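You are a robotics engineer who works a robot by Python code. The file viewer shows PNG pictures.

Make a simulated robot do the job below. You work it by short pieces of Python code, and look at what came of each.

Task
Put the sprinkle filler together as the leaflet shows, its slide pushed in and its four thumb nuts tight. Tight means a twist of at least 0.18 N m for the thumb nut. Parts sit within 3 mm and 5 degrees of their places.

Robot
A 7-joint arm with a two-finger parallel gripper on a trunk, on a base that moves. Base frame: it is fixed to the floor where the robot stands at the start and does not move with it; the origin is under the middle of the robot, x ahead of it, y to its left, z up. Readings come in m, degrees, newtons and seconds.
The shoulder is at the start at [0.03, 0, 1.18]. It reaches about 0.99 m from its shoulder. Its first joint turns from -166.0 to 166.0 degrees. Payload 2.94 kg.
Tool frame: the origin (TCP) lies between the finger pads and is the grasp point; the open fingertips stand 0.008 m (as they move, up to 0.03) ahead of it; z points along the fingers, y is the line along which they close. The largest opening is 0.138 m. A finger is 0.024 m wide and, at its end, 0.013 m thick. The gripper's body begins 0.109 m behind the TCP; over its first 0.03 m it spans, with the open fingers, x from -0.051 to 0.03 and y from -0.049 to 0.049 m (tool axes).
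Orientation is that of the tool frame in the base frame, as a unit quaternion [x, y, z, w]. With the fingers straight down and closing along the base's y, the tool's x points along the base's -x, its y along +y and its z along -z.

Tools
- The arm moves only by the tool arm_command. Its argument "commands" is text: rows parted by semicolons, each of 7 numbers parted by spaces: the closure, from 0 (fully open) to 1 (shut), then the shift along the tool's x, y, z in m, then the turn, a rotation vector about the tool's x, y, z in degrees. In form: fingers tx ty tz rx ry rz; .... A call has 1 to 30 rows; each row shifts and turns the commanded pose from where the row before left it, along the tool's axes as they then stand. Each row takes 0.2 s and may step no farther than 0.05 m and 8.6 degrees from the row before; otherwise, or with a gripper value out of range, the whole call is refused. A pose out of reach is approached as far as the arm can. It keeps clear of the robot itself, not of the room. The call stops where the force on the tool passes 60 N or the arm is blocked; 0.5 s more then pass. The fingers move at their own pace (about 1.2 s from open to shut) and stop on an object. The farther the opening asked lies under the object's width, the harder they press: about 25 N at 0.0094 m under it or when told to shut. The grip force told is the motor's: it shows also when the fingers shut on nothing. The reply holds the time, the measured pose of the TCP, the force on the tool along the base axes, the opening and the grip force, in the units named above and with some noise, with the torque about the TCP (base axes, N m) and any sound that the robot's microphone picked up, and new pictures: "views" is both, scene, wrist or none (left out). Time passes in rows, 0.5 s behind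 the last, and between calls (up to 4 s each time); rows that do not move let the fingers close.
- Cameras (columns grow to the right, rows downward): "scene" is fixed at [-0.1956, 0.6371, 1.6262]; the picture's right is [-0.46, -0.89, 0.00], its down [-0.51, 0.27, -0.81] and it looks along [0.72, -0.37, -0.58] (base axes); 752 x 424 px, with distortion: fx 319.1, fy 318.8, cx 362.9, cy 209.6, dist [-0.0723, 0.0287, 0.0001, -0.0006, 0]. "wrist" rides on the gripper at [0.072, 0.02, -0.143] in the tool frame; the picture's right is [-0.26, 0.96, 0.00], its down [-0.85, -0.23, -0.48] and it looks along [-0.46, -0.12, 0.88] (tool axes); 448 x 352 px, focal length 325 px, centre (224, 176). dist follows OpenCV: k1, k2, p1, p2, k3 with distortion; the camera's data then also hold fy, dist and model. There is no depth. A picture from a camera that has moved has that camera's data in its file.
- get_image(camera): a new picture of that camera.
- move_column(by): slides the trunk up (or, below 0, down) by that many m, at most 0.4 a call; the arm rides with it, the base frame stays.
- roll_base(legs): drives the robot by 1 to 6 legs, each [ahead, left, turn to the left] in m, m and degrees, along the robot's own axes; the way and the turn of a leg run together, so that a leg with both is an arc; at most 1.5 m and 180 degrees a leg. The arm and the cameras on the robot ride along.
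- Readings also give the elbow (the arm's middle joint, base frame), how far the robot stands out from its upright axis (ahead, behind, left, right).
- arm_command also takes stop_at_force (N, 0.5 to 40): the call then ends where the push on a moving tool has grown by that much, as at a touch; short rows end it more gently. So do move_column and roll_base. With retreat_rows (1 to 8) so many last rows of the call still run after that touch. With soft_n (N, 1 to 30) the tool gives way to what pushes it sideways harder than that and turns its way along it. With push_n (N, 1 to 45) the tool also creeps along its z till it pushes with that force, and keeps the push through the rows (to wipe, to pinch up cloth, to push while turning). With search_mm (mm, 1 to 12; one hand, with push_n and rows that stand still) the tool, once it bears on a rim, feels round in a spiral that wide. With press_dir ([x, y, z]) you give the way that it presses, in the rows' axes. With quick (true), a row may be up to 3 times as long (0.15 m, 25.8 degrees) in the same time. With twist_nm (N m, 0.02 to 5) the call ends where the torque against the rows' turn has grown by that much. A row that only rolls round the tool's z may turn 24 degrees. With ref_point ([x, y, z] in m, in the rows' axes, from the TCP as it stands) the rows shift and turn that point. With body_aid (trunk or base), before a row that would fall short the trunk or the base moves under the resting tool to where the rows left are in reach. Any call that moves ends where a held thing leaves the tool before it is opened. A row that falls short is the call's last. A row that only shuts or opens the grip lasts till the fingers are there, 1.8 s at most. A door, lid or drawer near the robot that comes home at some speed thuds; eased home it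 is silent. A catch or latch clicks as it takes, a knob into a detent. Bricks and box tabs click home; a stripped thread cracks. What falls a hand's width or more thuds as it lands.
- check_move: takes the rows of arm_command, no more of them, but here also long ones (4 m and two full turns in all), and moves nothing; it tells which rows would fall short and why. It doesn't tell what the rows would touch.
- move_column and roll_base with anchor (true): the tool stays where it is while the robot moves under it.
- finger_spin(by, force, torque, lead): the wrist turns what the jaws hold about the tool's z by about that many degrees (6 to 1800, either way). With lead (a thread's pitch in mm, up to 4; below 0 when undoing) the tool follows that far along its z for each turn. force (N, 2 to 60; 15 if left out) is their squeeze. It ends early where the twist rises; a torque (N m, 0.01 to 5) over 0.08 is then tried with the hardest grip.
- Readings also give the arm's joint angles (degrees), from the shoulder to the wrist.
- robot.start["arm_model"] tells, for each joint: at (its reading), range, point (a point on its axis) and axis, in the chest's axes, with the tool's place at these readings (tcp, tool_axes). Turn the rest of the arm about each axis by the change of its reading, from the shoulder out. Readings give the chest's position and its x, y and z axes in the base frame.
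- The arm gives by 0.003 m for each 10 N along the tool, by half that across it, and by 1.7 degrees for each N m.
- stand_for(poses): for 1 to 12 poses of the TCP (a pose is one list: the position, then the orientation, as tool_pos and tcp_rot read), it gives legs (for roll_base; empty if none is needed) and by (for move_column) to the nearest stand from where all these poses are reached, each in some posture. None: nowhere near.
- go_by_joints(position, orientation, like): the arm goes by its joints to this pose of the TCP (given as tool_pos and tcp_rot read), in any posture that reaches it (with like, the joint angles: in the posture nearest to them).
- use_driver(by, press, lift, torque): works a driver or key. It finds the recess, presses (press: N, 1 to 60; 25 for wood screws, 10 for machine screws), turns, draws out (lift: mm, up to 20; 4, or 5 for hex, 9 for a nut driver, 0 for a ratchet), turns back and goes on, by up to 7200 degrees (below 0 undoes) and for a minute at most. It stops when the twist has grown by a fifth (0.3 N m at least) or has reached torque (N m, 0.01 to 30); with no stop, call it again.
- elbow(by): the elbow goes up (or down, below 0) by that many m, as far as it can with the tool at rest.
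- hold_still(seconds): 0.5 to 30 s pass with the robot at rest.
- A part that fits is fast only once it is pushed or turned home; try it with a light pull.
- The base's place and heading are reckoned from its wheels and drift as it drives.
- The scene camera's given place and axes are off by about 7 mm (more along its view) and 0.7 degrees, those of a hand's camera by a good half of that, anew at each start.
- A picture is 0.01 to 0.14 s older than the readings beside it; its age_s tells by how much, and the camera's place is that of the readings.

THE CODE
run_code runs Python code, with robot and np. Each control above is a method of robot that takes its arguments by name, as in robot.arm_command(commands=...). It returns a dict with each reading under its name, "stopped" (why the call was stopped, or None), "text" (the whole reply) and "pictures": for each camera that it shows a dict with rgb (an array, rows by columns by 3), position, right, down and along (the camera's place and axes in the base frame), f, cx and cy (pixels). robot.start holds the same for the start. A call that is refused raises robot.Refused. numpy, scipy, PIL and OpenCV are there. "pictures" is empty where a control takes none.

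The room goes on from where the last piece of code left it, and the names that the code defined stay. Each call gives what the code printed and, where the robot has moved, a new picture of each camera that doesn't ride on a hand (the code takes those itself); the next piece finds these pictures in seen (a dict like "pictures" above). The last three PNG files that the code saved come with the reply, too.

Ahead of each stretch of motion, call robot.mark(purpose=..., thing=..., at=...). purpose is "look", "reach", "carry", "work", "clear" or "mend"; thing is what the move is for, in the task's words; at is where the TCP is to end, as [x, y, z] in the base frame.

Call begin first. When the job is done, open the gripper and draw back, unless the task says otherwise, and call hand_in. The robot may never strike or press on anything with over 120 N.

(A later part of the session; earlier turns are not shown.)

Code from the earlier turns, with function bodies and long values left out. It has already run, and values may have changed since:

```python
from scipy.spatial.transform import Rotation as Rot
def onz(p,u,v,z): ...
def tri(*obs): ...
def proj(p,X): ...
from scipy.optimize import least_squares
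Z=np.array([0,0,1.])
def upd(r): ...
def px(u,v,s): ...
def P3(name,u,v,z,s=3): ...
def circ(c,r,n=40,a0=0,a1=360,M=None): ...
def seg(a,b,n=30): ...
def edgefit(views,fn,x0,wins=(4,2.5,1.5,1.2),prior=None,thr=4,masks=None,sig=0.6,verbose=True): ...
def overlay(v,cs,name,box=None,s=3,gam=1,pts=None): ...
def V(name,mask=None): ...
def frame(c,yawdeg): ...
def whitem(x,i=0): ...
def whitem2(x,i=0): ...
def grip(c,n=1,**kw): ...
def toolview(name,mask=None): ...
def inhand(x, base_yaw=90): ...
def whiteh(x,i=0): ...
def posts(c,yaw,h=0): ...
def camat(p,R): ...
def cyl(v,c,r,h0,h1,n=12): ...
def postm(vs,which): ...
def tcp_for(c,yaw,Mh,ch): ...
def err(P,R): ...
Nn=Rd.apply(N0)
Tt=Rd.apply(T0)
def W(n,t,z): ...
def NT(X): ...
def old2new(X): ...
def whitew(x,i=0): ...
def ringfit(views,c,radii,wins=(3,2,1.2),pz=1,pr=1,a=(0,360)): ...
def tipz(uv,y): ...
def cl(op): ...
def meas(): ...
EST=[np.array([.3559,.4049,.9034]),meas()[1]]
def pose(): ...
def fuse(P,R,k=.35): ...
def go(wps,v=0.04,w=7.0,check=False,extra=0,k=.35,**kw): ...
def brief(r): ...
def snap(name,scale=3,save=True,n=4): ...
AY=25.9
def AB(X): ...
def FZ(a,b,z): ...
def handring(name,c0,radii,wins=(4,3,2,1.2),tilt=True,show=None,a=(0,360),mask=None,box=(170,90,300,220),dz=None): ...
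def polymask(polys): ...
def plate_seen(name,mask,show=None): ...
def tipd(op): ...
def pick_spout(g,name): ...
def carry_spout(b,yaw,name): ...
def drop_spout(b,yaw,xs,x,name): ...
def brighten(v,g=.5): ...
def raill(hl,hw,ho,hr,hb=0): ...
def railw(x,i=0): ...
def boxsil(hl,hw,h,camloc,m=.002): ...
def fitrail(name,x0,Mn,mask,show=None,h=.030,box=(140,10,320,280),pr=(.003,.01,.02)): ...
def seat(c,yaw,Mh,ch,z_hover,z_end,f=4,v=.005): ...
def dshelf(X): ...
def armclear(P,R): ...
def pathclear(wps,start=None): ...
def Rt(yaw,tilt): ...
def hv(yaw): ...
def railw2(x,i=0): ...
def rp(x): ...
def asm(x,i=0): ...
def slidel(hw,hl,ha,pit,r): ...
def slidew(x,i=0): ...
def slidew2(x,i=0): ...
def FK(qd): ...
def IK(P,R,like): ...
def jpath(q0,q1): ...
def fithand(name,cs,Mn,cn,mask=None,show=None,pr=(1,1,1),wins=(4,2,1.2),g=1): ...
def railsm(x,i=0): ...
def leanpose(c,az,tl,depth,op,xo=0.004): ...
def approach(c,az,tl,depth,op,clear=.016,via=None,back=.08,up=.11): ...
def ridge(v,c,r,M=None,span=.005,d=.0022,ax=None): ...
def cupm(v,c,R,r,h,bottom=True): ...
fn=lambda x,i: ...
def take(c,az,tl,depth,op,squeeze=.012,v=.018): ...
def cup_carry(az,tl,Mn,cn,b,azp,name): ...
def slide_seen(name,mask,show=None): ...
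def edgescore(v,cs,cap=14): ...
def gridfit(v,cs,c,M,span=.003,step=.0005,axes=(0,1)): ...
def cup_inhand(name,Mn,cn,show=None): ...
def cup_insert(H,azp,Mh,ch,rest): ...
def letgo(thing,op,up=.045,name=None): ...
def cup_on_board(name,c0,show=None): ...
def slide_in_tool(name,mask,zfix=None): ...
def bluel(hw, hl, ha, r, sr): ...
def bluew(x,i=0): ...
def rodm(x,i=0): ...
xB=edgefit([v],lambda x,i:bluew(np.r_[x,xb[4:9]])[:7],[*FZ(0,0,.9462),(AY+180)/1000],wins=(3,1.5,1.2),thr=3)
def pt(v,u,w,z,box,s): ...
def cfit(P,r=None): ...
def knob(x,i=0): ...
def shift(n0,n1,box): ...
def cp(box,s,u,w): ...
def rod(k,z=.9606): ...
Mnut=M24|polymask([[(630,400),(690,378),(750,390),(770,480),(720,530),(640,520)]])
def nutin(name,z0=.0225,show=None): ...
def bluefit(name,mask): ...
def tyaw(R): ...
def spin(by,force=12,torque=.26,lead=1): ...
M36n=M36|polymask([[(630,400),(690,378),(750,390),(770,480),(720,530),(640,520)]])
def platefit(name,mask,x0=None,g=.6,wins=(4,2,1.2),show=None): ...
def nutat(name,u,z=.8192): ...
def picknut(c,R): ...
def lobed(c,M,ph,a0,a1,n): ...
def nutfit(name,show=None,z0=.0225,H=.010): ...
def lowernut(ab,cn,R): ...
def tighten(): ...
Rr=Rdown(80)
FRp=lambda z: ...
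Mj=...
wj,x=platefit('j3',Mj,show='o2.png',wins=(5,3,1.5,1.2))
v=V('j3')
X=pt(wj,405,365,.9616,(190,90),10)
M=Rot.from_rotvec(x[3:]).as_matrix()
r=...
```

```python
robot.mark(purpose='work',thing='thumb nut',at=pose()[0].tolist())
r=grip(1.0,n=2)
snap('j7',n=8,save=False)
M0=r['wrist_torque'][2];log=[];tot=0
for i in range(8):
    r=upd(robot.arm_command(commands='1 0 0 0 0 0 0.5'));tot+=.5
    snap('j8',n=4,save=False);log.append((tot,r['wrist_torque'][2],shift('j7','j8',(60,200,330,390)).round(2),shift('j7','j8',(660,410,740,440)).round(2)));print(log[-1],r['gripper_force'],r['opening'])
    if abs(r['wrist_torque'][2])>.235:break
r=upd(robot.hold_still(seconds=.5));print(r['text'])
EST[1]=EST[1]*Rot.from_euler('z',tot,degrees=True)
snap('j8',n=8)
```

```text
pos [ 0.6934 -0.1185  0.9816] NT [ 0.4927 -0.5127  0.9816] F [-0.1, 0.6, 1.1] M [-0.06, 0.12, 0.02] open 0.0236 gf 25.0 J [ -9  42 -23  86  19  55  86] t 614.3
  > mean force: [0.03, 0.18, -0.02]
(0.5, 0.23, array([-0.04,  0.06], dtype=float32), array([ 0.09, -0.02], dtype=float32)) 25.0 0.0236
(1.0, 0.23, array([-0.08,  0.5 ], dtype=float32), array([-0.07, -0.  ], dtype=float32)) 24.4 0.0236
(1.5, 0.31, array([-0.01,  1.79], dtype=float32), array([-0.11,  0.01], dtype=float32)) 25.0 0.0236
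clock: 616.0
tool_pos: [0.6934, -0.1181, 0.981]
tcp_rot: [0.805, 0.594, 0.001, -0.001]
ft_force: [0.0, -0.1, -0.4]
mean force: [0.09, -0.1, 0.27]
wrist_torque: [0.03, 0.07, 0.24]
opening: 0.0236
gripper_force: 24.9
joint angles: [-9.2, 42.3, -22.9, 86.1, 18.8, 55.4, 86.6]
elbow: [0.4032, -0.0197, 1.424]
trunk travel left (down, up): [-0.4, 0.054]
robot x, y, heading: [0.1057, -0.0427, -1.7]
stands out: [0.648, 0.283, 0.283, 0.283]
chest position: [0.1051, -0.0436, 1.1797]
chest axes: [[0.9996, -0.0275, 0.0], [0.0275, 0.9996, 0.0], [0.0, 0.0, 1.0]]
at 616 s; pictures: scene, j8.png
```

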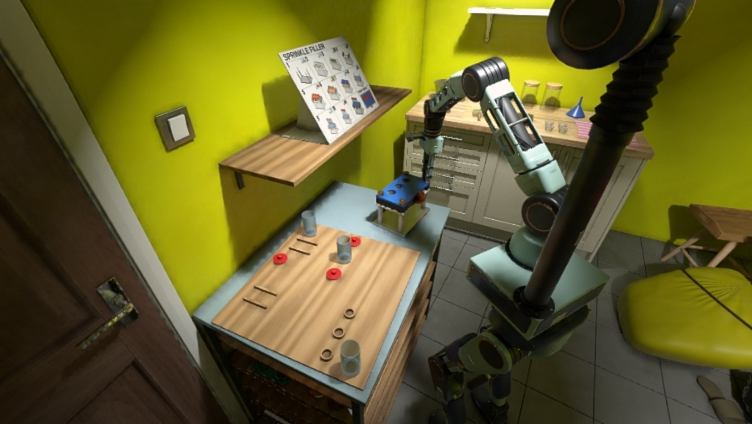

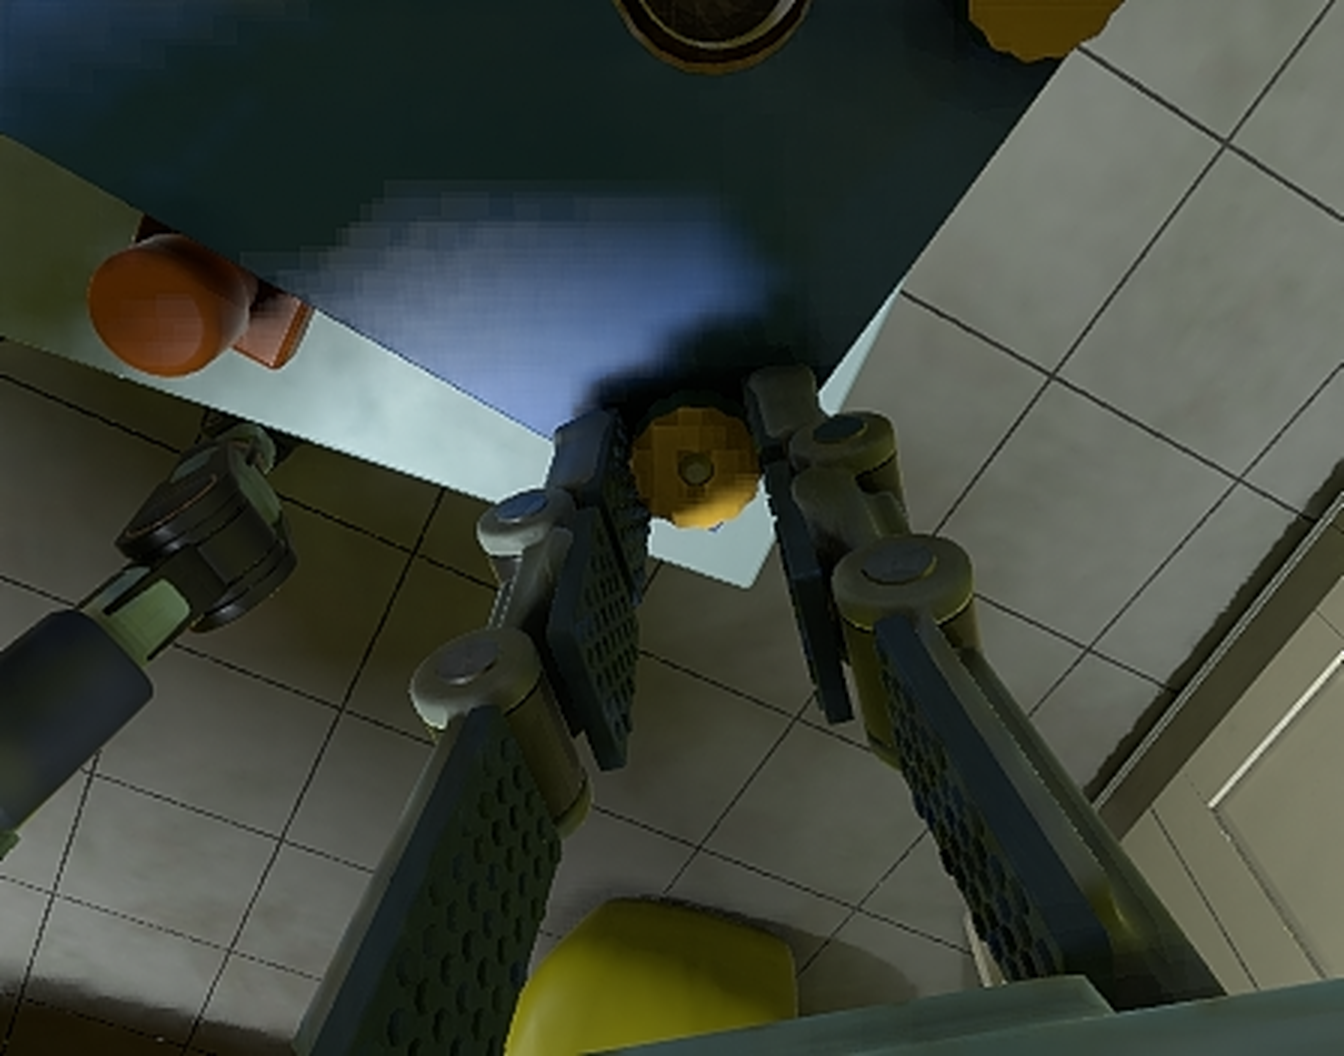

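```python
def tubecs(v,c,H=.091):
    return [circ(c,.025,56),circ(c,.0225,56)]+cyl(v,c,.025,-H+.008,-.008)
vs=[V('g3',Mnut),V('i5',M36n),V('i3',Mnut)]
def fn(x,i):
    v=vs[i];c=np.array(x[:3]);return [circ(c,x[3],56),circ(c,x[4],56)]+cyl(v,c,x[3],-.08,-.008)
xt=edgefit(vs,fn,[*W(.6554,-.0946,.904),.025,.0225],wins=(2,1.5,1.2));print(NT(xt[:3]))
c=xt[:3];b=np.r_[c[:2],0]
overlay(vs[1],fn(xt,1)+[circ(b+Z*.813,.025,40),circ(b+Z*.8075,.0163,30)],'o1.png',box=(0,175,90,285),s=10)
overlay(vs[0],[],'o2.png',box=(365,165,448,265),s=10)
```

```text
fit [0.5749 0.3163 0.9004 0.0252 0.0238] n [70, 52, 60] med 0.33
[ 0.6566 -0.0929  0.9004]
at 616 s; pictures: o1.png, o2.png
```

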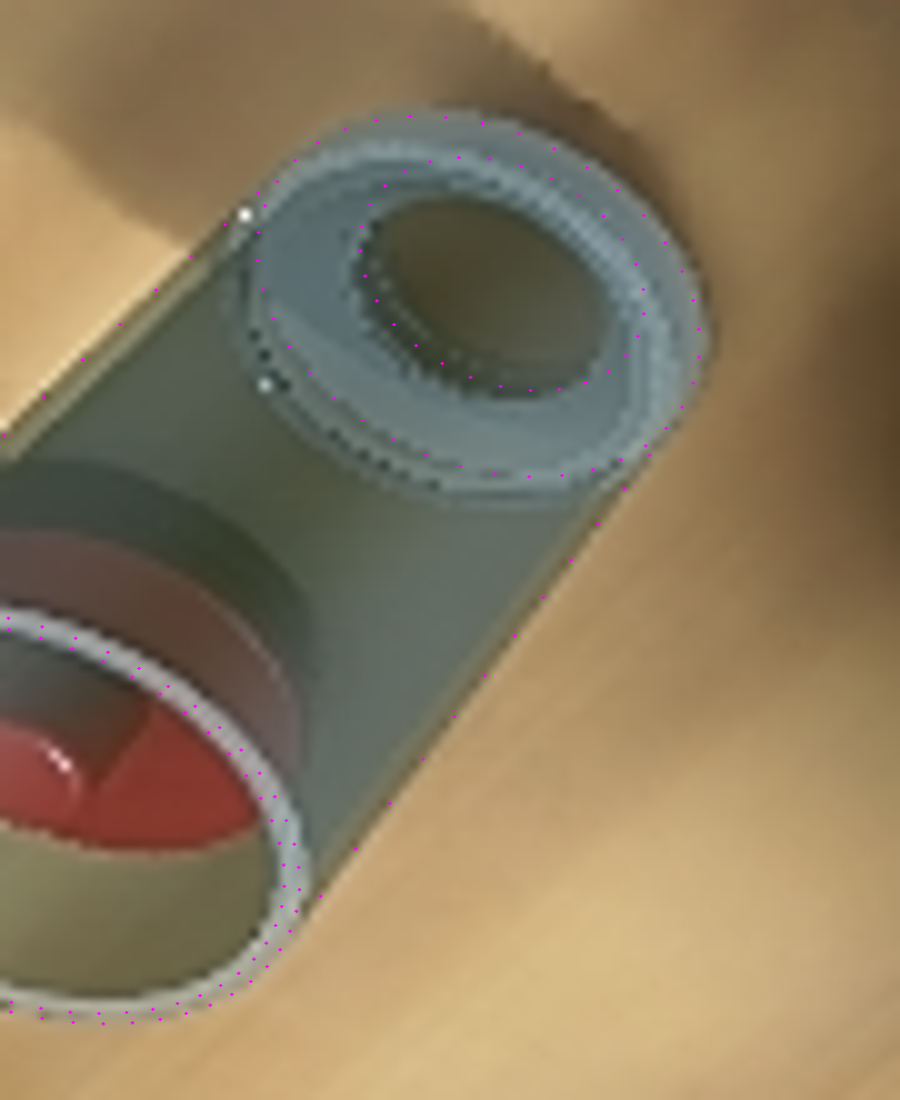

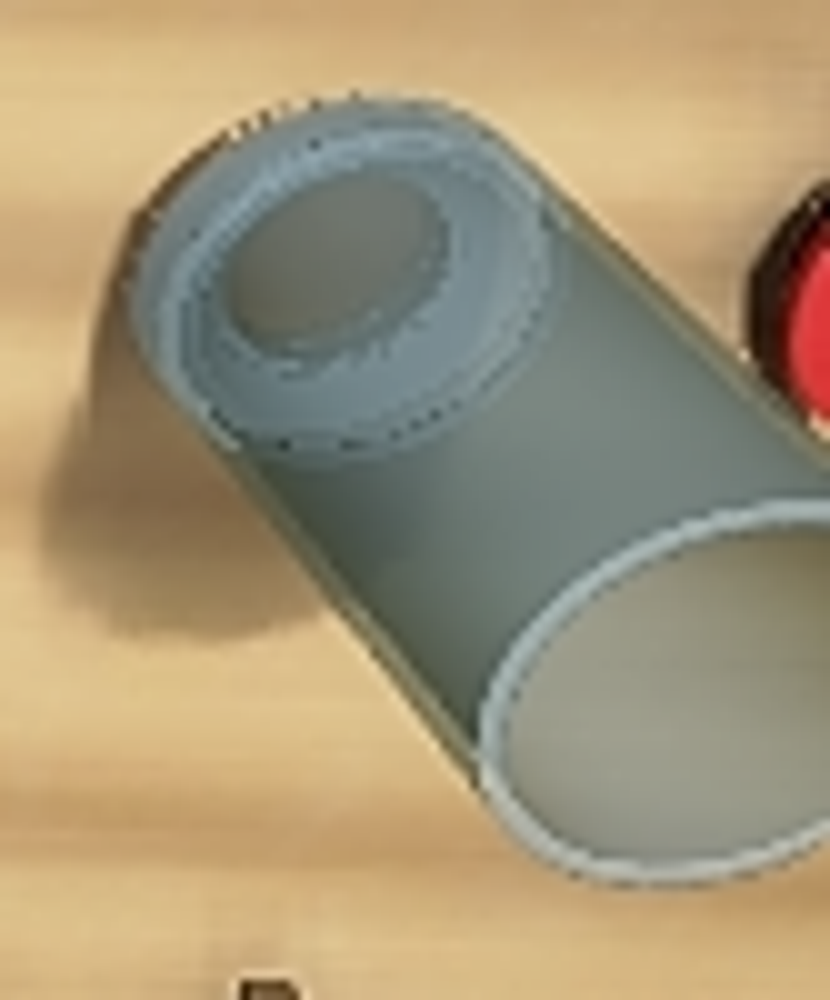

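```python
p_,r_=pose();t2=W(.6563,-.0935,.901)
az,tl=-10,18
def tubepose(c,az,tl,depth=.03): return leanpose(c,az,tl,depth,.05,xo=min(depth*np.sin(np.radians(tl))/2,.009))
Pg,Rg=tubepose(t2,az,tl)
robot.mark(purpose='clear',thing='thumb nut',at=(p_+Z*.03).tolist())
grip(cl(.042))
robot.mark(purpose='reach',thing='clear tube',at=Pg.tolist())
wps=[(p_+Z*.03,r_,None),(W(.53,-.33,1.02),Rt(-62,8),cl(.06)),(Pg+Z*.075-Nn*.03-Tt*.03,Rt(-18,17),cl(.072)),(Pg+Z*.045-hv(az)*.01,Rg,None)]
pathclear(wps+[(Pg,Rg,None)])
go(wps,v=.04,w=8)
snap('k1',n=12)
```

```text
pos [ 0.6934 -0.1185  0.9816] NT [ 0.4927 -0.5127  0.9816] F [0.8, -0.5, 1.0] M [0.0, -0.02, -0.01] open 0.0423 gf 0.0 J [ -9  42 -23  86  19  55  87] t 616.5
  > mean force: [-0.05, -0.1, -0.1]
forearm, hand axis, camera, reach
 [[0.213  0.2058 0.1254 0.5713]
 [0.1853 0.1642 0.1214 0.5713]
 [0.1259 0.1096 0.1331 0.495 ]
 [0.1096 0.1019 0.1539 0.5094]
 [0.1048 0.1019 0.1679 0.5149]]
   innov mm [-2.9  0.3  0. ] deg [-0.17  0.03 -0.11]
pos [0.5596 0.3183 0.945 ] NT [ 0.6455 -0.0822  0.945 ] F [0.7, 0.3, 0.1] M [0.0, -0.01, 0.03] open 0.0723 gf 0.0 J [-56  38  -8 100 -19  34  73] t 620.0
at 620 s; pictures: scene, k1.png
```

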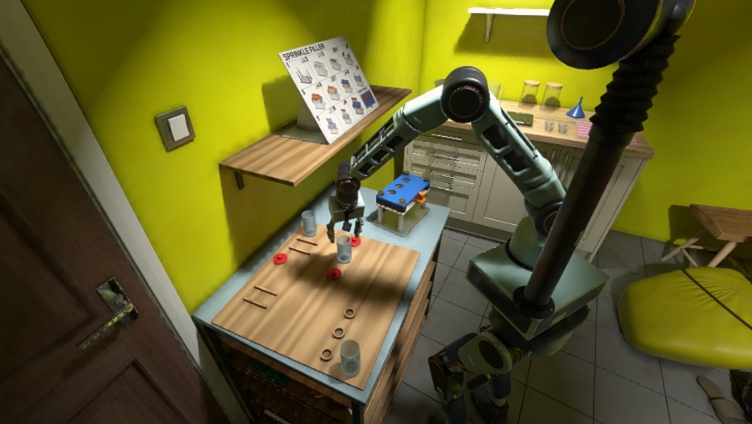

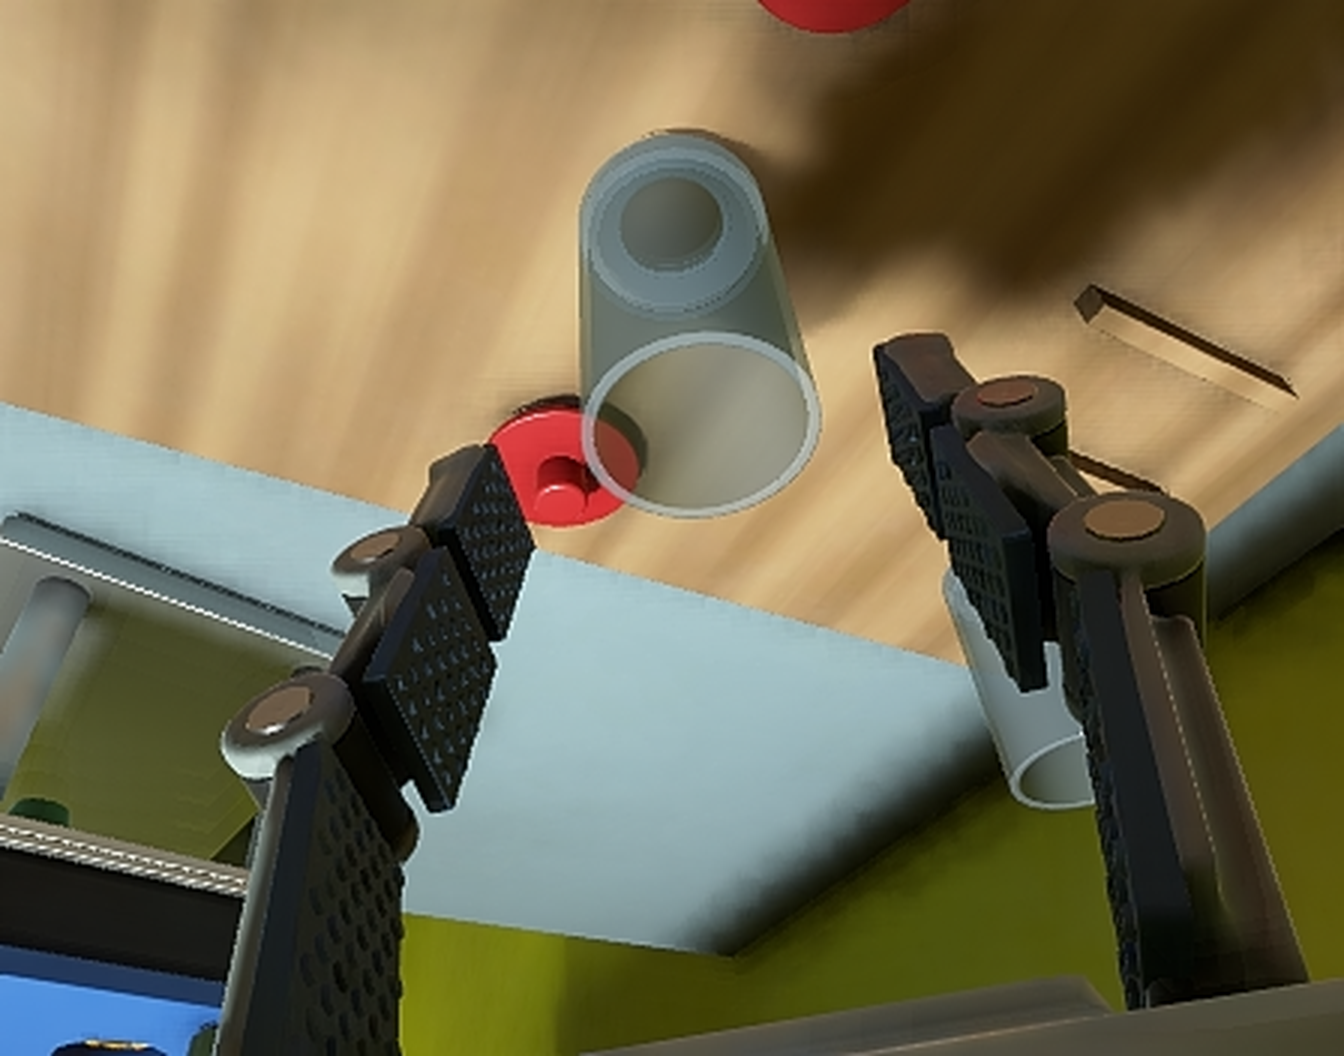

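```python
print('EST-meas',(pose()[0]-meas()[0])*1000)
v=V('k1')
def tubefn(v,x,M=np.eye(3)):
    c=np.array(x[:3]);return [circ(c,x[3],56),circ(c,x[4],56)]+cyl(v,c,x[3],-.08,-.008)
c0=P3('k1',702,425,.901)
vs=[v,V('g3',Mnut),V('i5',M36n),V('i3',Mnut)]
def fn(x,i):
    c=np.array(x[:3])+(np.r_[x[5:7],0] if i==0 else 0);return tubefn(vs[i],np.r_[c,x[3:5]])
xt=edgefit(vs,fn,[*W(.6563,-.0935,.901),.0252,.0228,*(c0-W(.6563,-.0935,.901))[:2]],wins=(1.5,1.2,1.2),prior=[1,1,1,1,1,.001,.001]);print(NT(xt[:3]))
c=xt[:3]+np.r_[xt[5:7],0];b=np.r_[c[:2],0];print(NT(c))
overlay(v,fn(xt,0)+[circ(b+Z*.812,.025,40),circ(b+Z*.8075,.0141,30)],'o1.png',box=(185,35,285,180),s=8)
```

```text
EST-meas [ 1.886  -0.208  -0.0246]
fit [ 0.575   0.3162  0.8995  0.0253  0.0229  0.0022 -0.0004] n [80, 87, 67, 40] med 0.21
[ 0.6566 -0.0931  0.8995]
[ 0.6581 -0.0948  0.8995]
at 620 s; pictures: o1.png
```

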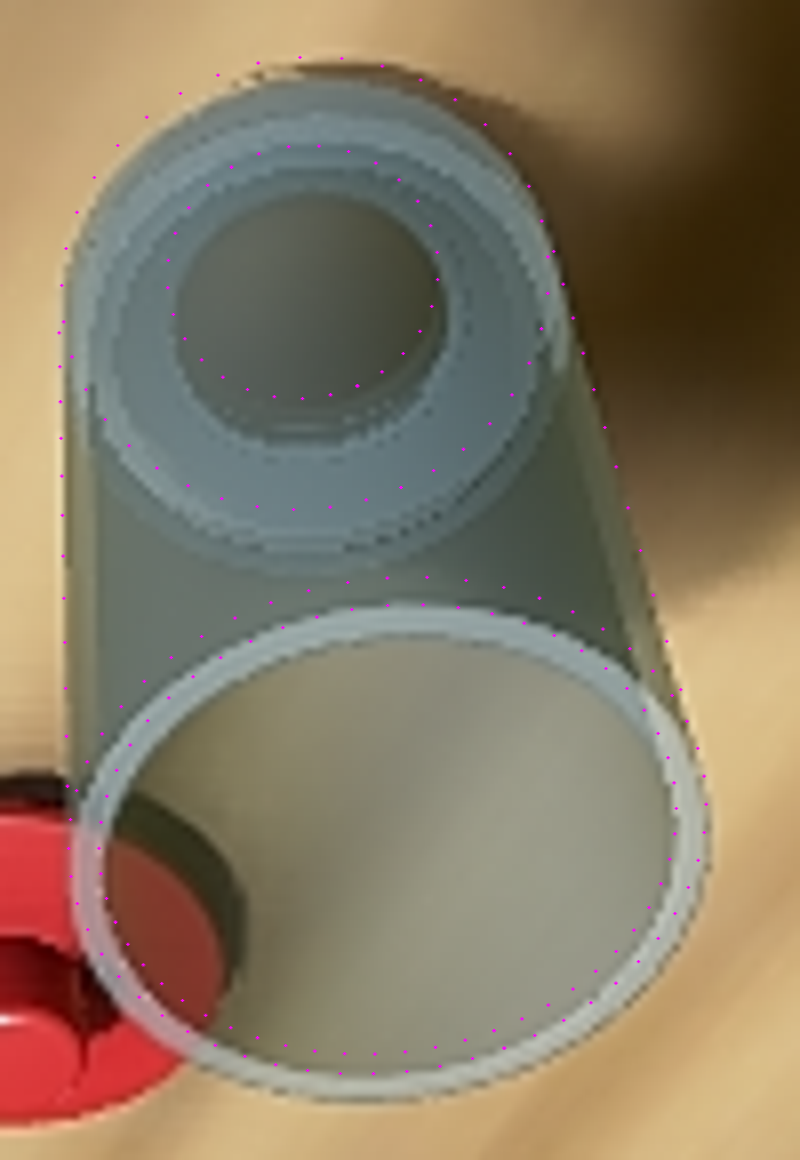

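```python
def rimfit(v,pts,z,R=None):
    f=least_squares(lambda x:[np.linalg.norm(onz(v,*u,z)[:2]-x[:2])-x[2] for u in pts],[*np.mean([onz(v,*u,z) for u in pts],0)[:2],.025]);return f.x
po=[cp((185,35),8,*u) for u in[(415,604),(370,1103),(72,880),(712,830),(170,688),(650,690),(620,1020),(140,1025)]]
for z in(.899,.901,.903,.905):
    x=rimfit(v,po,z);print(z,NT(np.r_[x[:2],z]),x[2])
def rimc(v,c,R=(.025,.0225),wins=(1.3,1.1,1.1)):
    z=c[2];x=edgefit([v],lambda x,i:[circ([*x[:2],z],R[0]*x[2]/.025,64),circ([*x[:2],z],R[1]*x[2]/.025,64)],[*c[:2],.025],wins=wins,verbose=False);return np.r_[x[:2],z],x[2]
obs=[]
x=rimfit(v,po,.902);c,R=rimc(v,np.r_[x[:2],.902]);print(NT(c),R);obs.append((v,*proj(v,c)[0]))
for vv,pts in[(V('g3',Mnut),[cp((365,165),10,*u) for u in[(480,750),(520,640),(650,535),(810,497),(540,845),(680,885),(810,855)]]),(V('i5',M36n),[cp((0,175),10,*u) for u in[(10,605),(170,675),(280,780),(312,880),(250,990),(100,1020),(10,1010)]]),(V('i3',Mnut),[px(*u,3) for u in[(848,885),(865,852),(910,837),(860,912),(905,928),(950,916)]])]:
    x=rimfit(vv,pts,.902);c,R=rimc(vv,np.r_[x[:2],.902]);print(NT(c),R);obs.append((vv,*proj(vv,c)[0]))
X,e=tri(*obs);print(NT(X),e)
```

```text
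0.899 [ 0.6604 -0.0976  0.899 ] 0.025996963277766683
0.901 [ 0.6593 -0.0962  0.901 ] 0.02566910286320518
0.903 [ 0.6583 -0.0948  0.903 ] 0.02534124244864339
0.905 [ 0.6573 -0.0935  0.905 ] 0.025013382034081957
[ 0.6583 -0.0953  0.902 ] 0.02523453483084086
[ 0.6545 -0.0954  0.902 ] 0.025197203239991355
[ 0.657 -0.096  0.902] 0.02533961721411048
[ 0.658  -0.0937  0.902 ] 0.025336605919033493
[ 0.6571 -0.0946  0.9017] [0.0013, 0.0019, 0.0006, 0.0012]
at 620 s; pictures: none, as the robot has not moved
```

```python
c,R=rimc(v,np.r_[rimfit(v,po,.9033)[:2],.9033]);print(NT(c),R)
def taketube(c,az,tl,depth=.03,back=.004):
    Pg,R=tubepose(c,az,tl,depth)
    go([(Pg+Z*.015-hv(az)*back,R,cl(.066)),(Pg,R,cl(.062))],v=.02,k=0)
    grip(cl(.043))
    p_,r_=pose();Mn=r_.as_matrix().T@Rot.from_euler('z',az,degrees=True).as_matrix();return Mn,r_.inv().apply(np.array(c)-p_)
Mt,ct=taketube(c,az,tl)
snap('k2',n=12);print(ct)
```

```text
[ 0.6576 -0.0944  0.9033] 0.02502458270519386
   innov mm [-1.1 -0.2 -1.8] deg [-0.22  0.14 -0.12]
pos [0.5721 0.3165 0.9023] NT [ 0.6545 -0.0911  0.9023] F [0.1, -0.9, -0.1] M [0.0, 0.0, -0.02] open 0.0619 gf 0.0 J [-55  44  -9  98 -19  30  73] t 621.0
pos [0.5721 0.3165 0.9023] NT [ 0.6545 -0.0911  0.9023] F [-0.8, -0.3, -0.3] M [-0.01, -0.01, -0.01] open 0.051 gf 16.7 J [-55  44  -9  98 -19  29  73] t 621.7
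  > mean force: [0.06, -0.43, 0.17]
[-0.0046  0.      0.0005]
at 622 s; pictures: scene, k2.png
```

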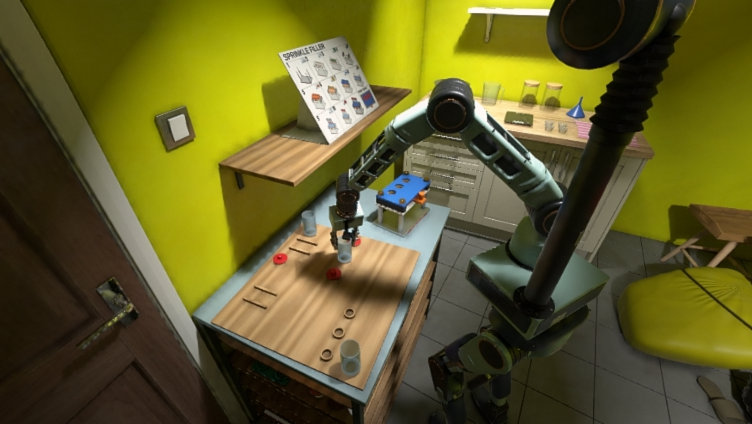

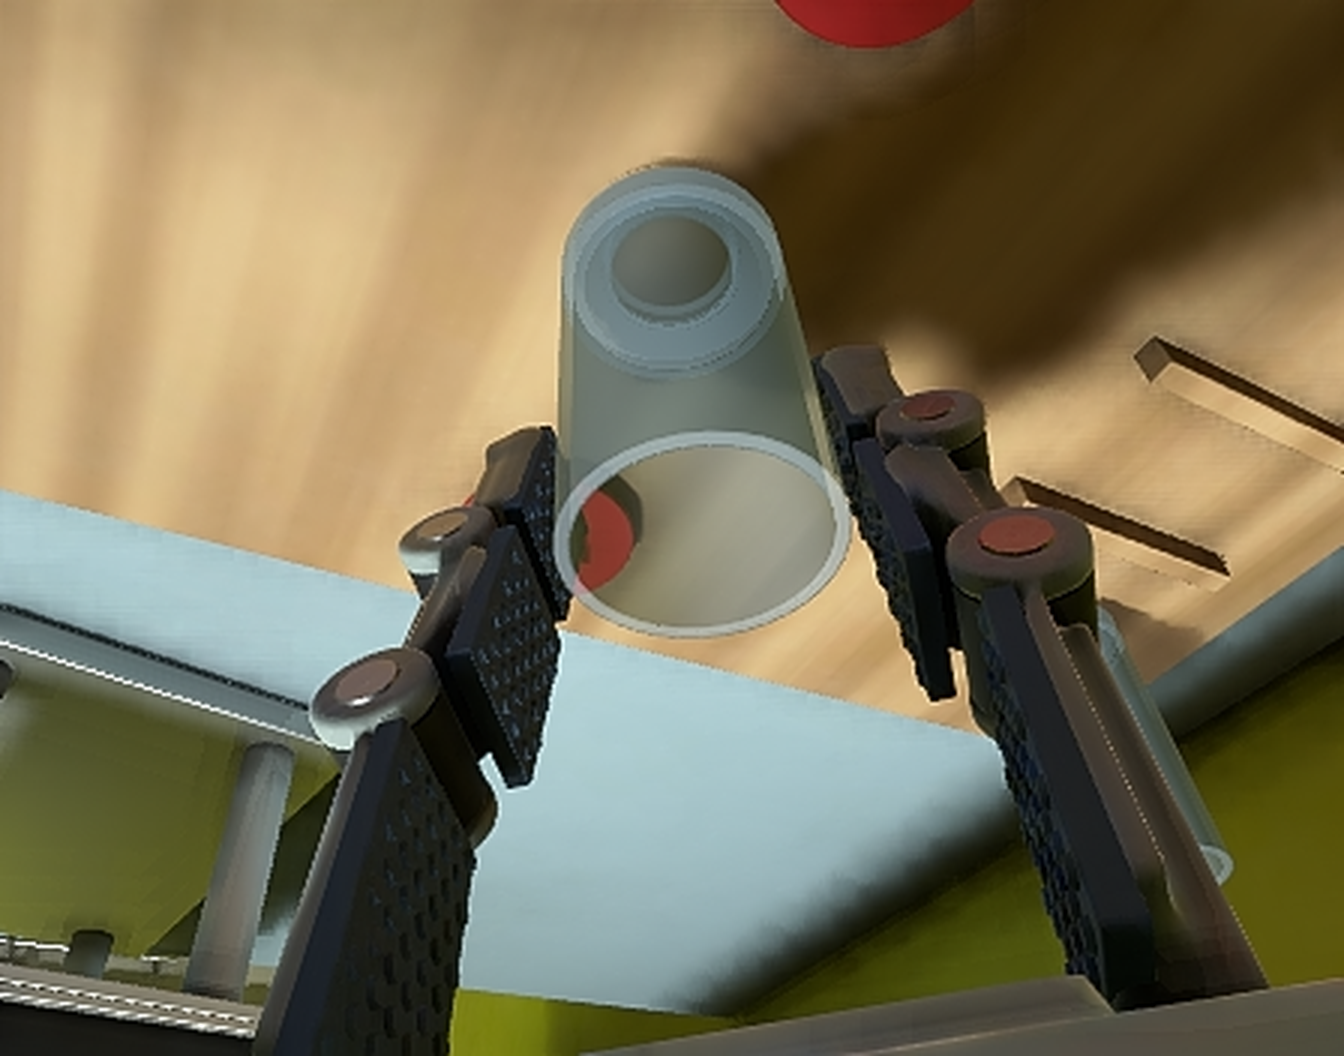

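```python
HT=.0963;PZ=.9478
def hole(b,z): return FZ(.025,b,z)
YP=AY-90
P1,R1=tcp_for(hole(-.0548,PZ+HT+.007),YP,Mt,ct)
robot.mark(purpose='carry',thing='clear tube',at=(P1-Z*.013).tolist())
p_,r_=pose()
wps=[(p_+Z*.045-Nn*.008,r_,None),(W(.605,-.20,1.05),Rt(-32,18),None),(W(.59,-.36,1.09),Rt(-56,18),None),(P1+Z*.018+hv(AY+90)*.02,R1,None),(P1,R1,None)]
pathclear(wps)
go(wps,v=.036,w=8)
snap('k3',n=12)
```

```text
forearm, hand axis, camera, reach
 [[0.1032 0.1012 0.1662 0.5159]
 [0.1095 0.1012 0.1221 0.5082]
 [0.1647 0.1062 0.0837 0.5534]
 [0.1656 0.1064 0.0783 0.5822]
 [0.1549 0.114  0.0783 0.5838]]
   innov mm [-0.2  1.1 -0.8] deg [-0.28 -0.21  0.3 ]
pos [ 0.7377 -0.0445  1.0499] NT [ 0.5724 -0.4797  1.0499] F [-0.6, -0.5, -0.2] M [-0.02, -0.01, 0.01] open 0.051 gf 16.5 J [-24  39 -23  82  -4  55  71] t 625.3
at 625 s; pictures: scene, k3.png
```

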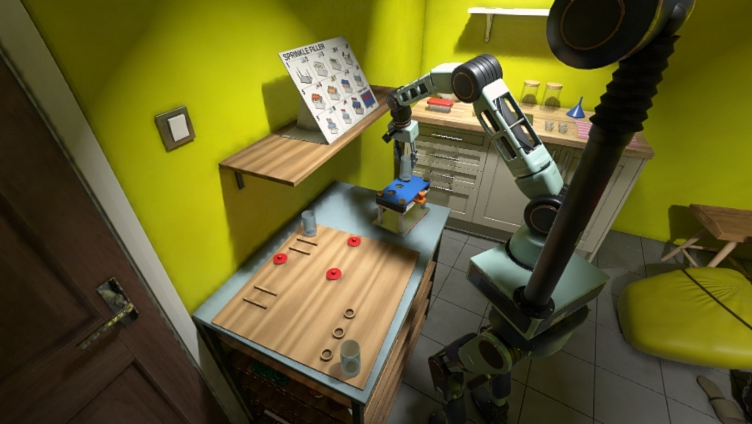

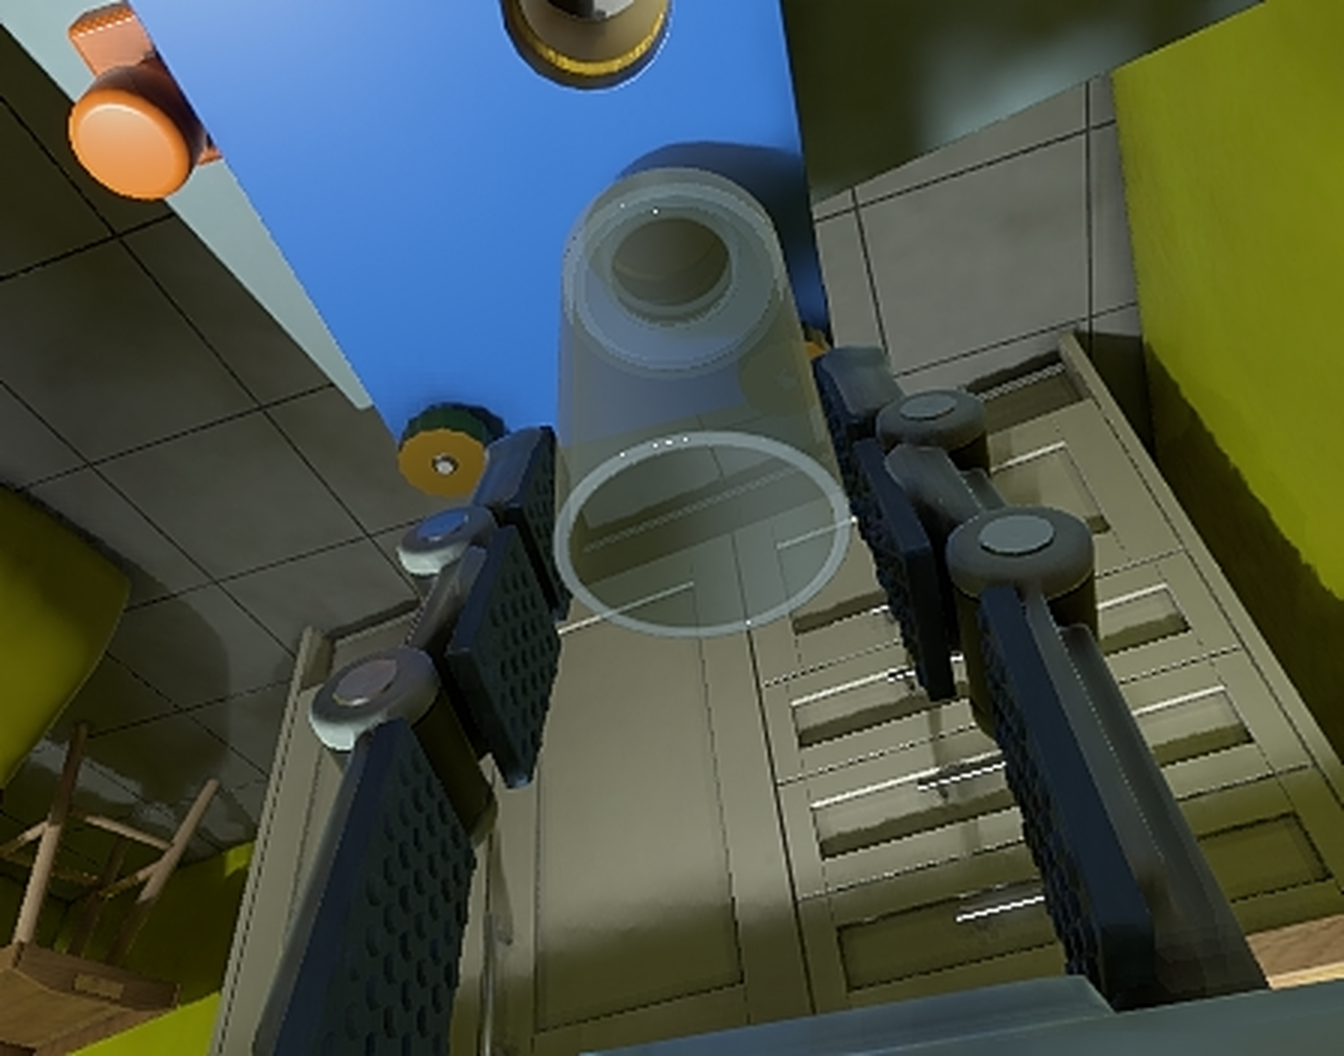

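```python
M51=polymask([[(480,440),(555,420),(572,610),(535,790),(500,830),(450,1056),(245,1056),(300,700),(395,540)],[(808,355),(885,340),(990,410),(1100,600),(1275,990),(1344,960),(1344,1056),(580,1056),(1060,975),(920,700),(850,520)]])
Mtube=M51|polymask([[(552,250),(600,178),(680,158),(760,185),(795,260),(858,520),(800,620),(690,645),(570,610),(548,540)]])
def tubemodel(v,c,M,h1=.0903,rb=.0138,h2=.0903,R=.0252):
    """c top centre, M columns = tube frame (z up), in the view's frame"""
    cam=M.T@(v['position']-c);loc=dict(position=cam)
    a0=np.degrees(np.arctan2(cam[1],cam[0]))
    cs=[circ([0,0,0],R,56),circ([0,0,0],R-.0025,56)]+cyl(loc,np.zeros(3),R,-.08,-.012)+[circ([0,0,-h1],R,24,a0-65,a0+65),circ([0,0,-HT],rb,16,a0+180-60,a0+180+60),circ([0,0,-h2],rb,16,a0-60,a0+60)]
    return [c+q@M.T for q in cs]
tv=toolview('k2',M51)
overlay(tv,tubemodel(tv,ct,Mt),'o1.png',box=(175,45,295,220),s=7)
overlay(toolview('k3'),[],'o2.png',box=(180,40,275,135),s=10,gam=.8)
overlay(toolview('k2'),[],'o3.png',box=(180,40,275,135),s=10,gam=.8)
```

```text
at 625 s; pictures: o1.png, o2.png, o3.png
```

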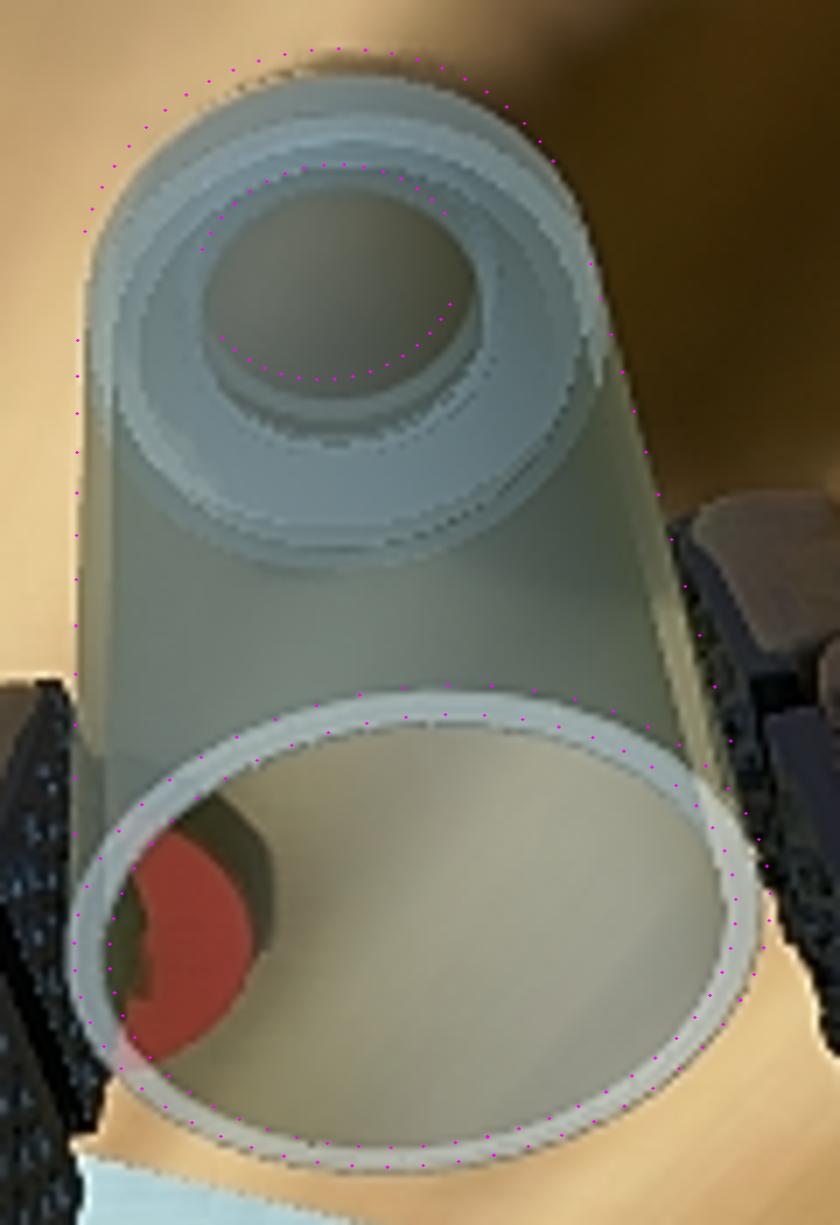

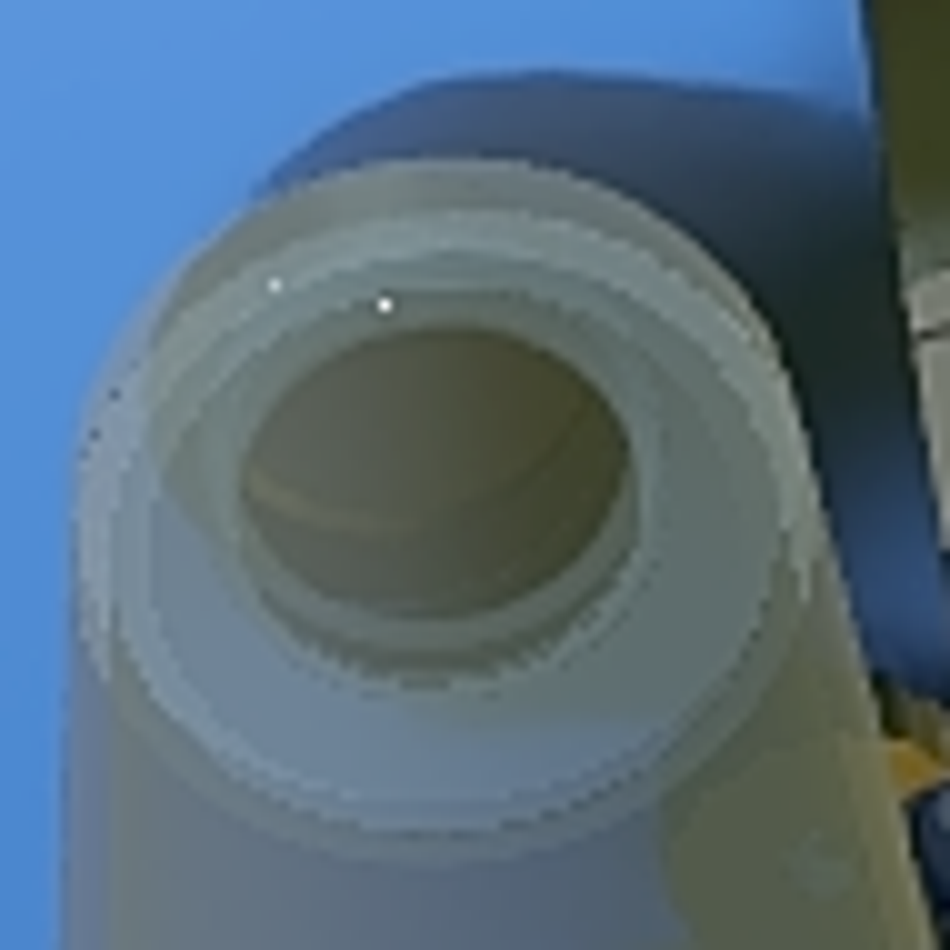

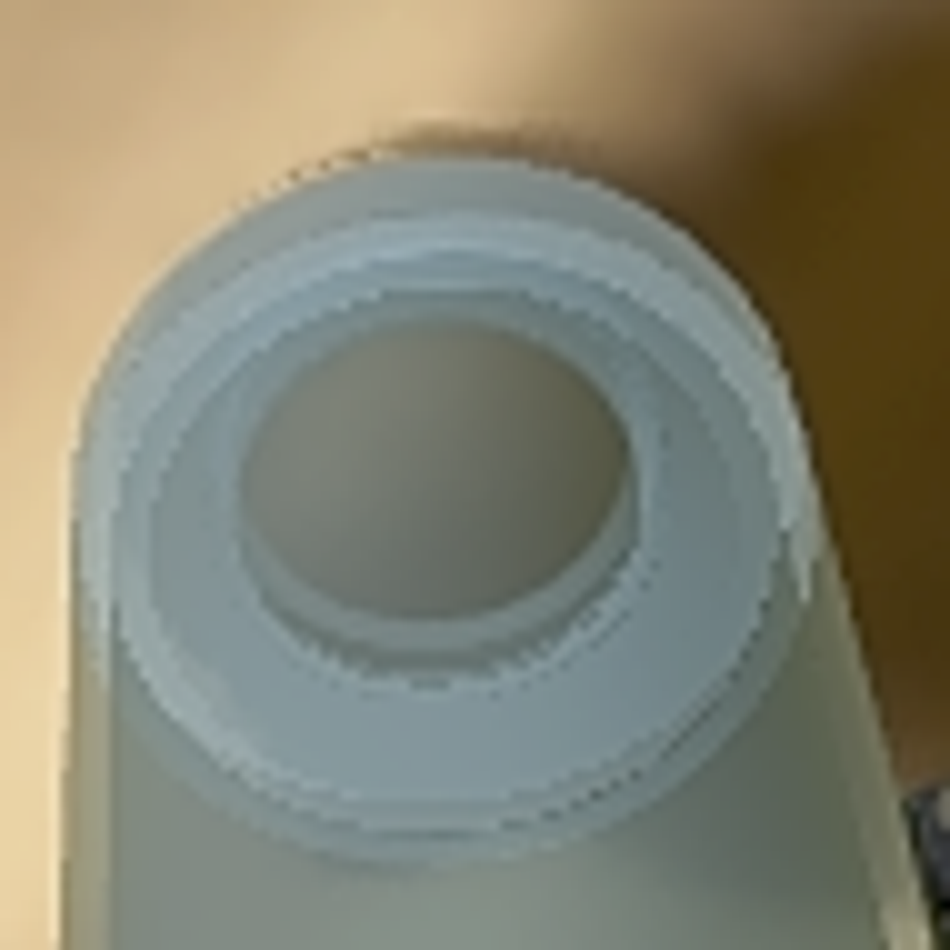

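```python
v2=V('k2',M51);v1=V('k1');v3=V('k3',Mtube)
ring=[cp((180,40),10,*u) for u in[(243,505),(270,565),(340,608),(420,620),(510,604),(590,550),(628,485)]]
for z in(.8065,.808,.81,.812):
    x=rimfit(v2,ring,z);print('bottom',z,NT(np.r_[x[:2],z]),x[2])
rim=[cp((175,45),7,*u) for u in[(68,950),(130,820),(280,720),(450,690),(640,735),(762,900),(660,1090),(380,1172),(150,1095)]]
for z in(.900,.902,.9033,.905):
    c,R=rimc(v2,np.r_[rimfit(v2,rim,z)[:2],z]);c1,R1_=rimc(v1,np.r_[rimfit(v1,po,z)[:2],z]);print('top',NT(c),round(R,5),'k1',NT(c1),round(R1_,5))
sh=[cp((180,40),10,*u) for u in[(85,400),(150,290),(260,200),(440,153),(600,190),(720,275),(790,380)]]
for z in(.812,.814,.816,.818):
    x=rimfit(v2,sh,z);print('shoulder',z,NT(np.r_[x[:2],z]),x[2])
Mk=Mtube|polymask([[(390,395),(510,395),(510,500),(390,500)],[(60,0),(160,0),(230,160),(150,210),(60,160)],[(790,320),(835,320),(835,370),(790,370)]])
w,x=platefit('k3',Mk,show='o1.png',wins=(4,2,1.2))
M=Rot.from_rotvec(x[3:]).as_matrix();print('hole',AB(xB[:3]+x[:3]+M@(FZ(.024,-.0548,xB[2])-xB[:3])),'FR',AB(P3('k3',444,464,.9598)))
hp=[cp((180,40),10,*u) for u in[(145,420),(170,500),(240,560),(165,310),(400,598),(510,580)]]
print('hole seen through tube',cfit([AB(onz(V('k3'),*u,.9478)) for u in hp]))
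p_,r_=pose();print('tube bottom',AB(p_+r_.apply(ct-Mt[:,2]*HT)))
```

```text
bottom 0.8065 [ 0.6596 -0.0957  0.8065] 0.01470825658193216
bottom 0.808 [ 0.6591 -0.095   0.808 ] 0.014602383560926798
bottom 0.81 [ 0.6584 -0.0941  0.81  ] 0.014461219532914696
bottom 0.812 [ 0.6577 -0.0931  0.812 ] 0.014320055504952583
top [ 0.6594 -0.0979  0.9   ] 0.02585 k1 [ 0.6593 -0.0967  0.9   ] 0.02556
top [ 0.6581 -0.0962  0.902 ] 0.02543 k1 [ 0.6583 -0.0953  0.902 ] 0.02523
top [ 0.6573 -0.095   0.9033] 0.02514 k1 [ 0.6576 -0.0944  0.9033] 0.02502
top [ 0.6562 -0.0935  0.905 ] 0.02475 k1 [ 0.6568 -0.0932  0.905 ] 0.02475
shoulder 0.812 [ 0.6603 -0.0973  0.812 ] 0.025973700116615244
shoulder 0.814 [ 0.6595 -0.0963  0.814 ] 0.0257176569647213
shoulder 0.816 [ 0.6588 -0.0953  0.816 ] 0.0254616138131765
shoulder 0.818 [ 0.6581 -0.0943  0.818 ] 0.025205570661442706
k3 plate shift [-0.77 -1.01  0.39] turn [-0.09 -0.54 -0.04]
hole [ 0.0228 -0.0554  0.9487] FR [-0.0495 -0.0981  0.9598]
hole seen through tube (array([ 0.0235, -0.0556,  0.018 ]), np.float64(0.00041785727241510425))
tube bottom [ 0.0251 -0.0546  0.9545]
at 625 s; pictures: o1.png
```

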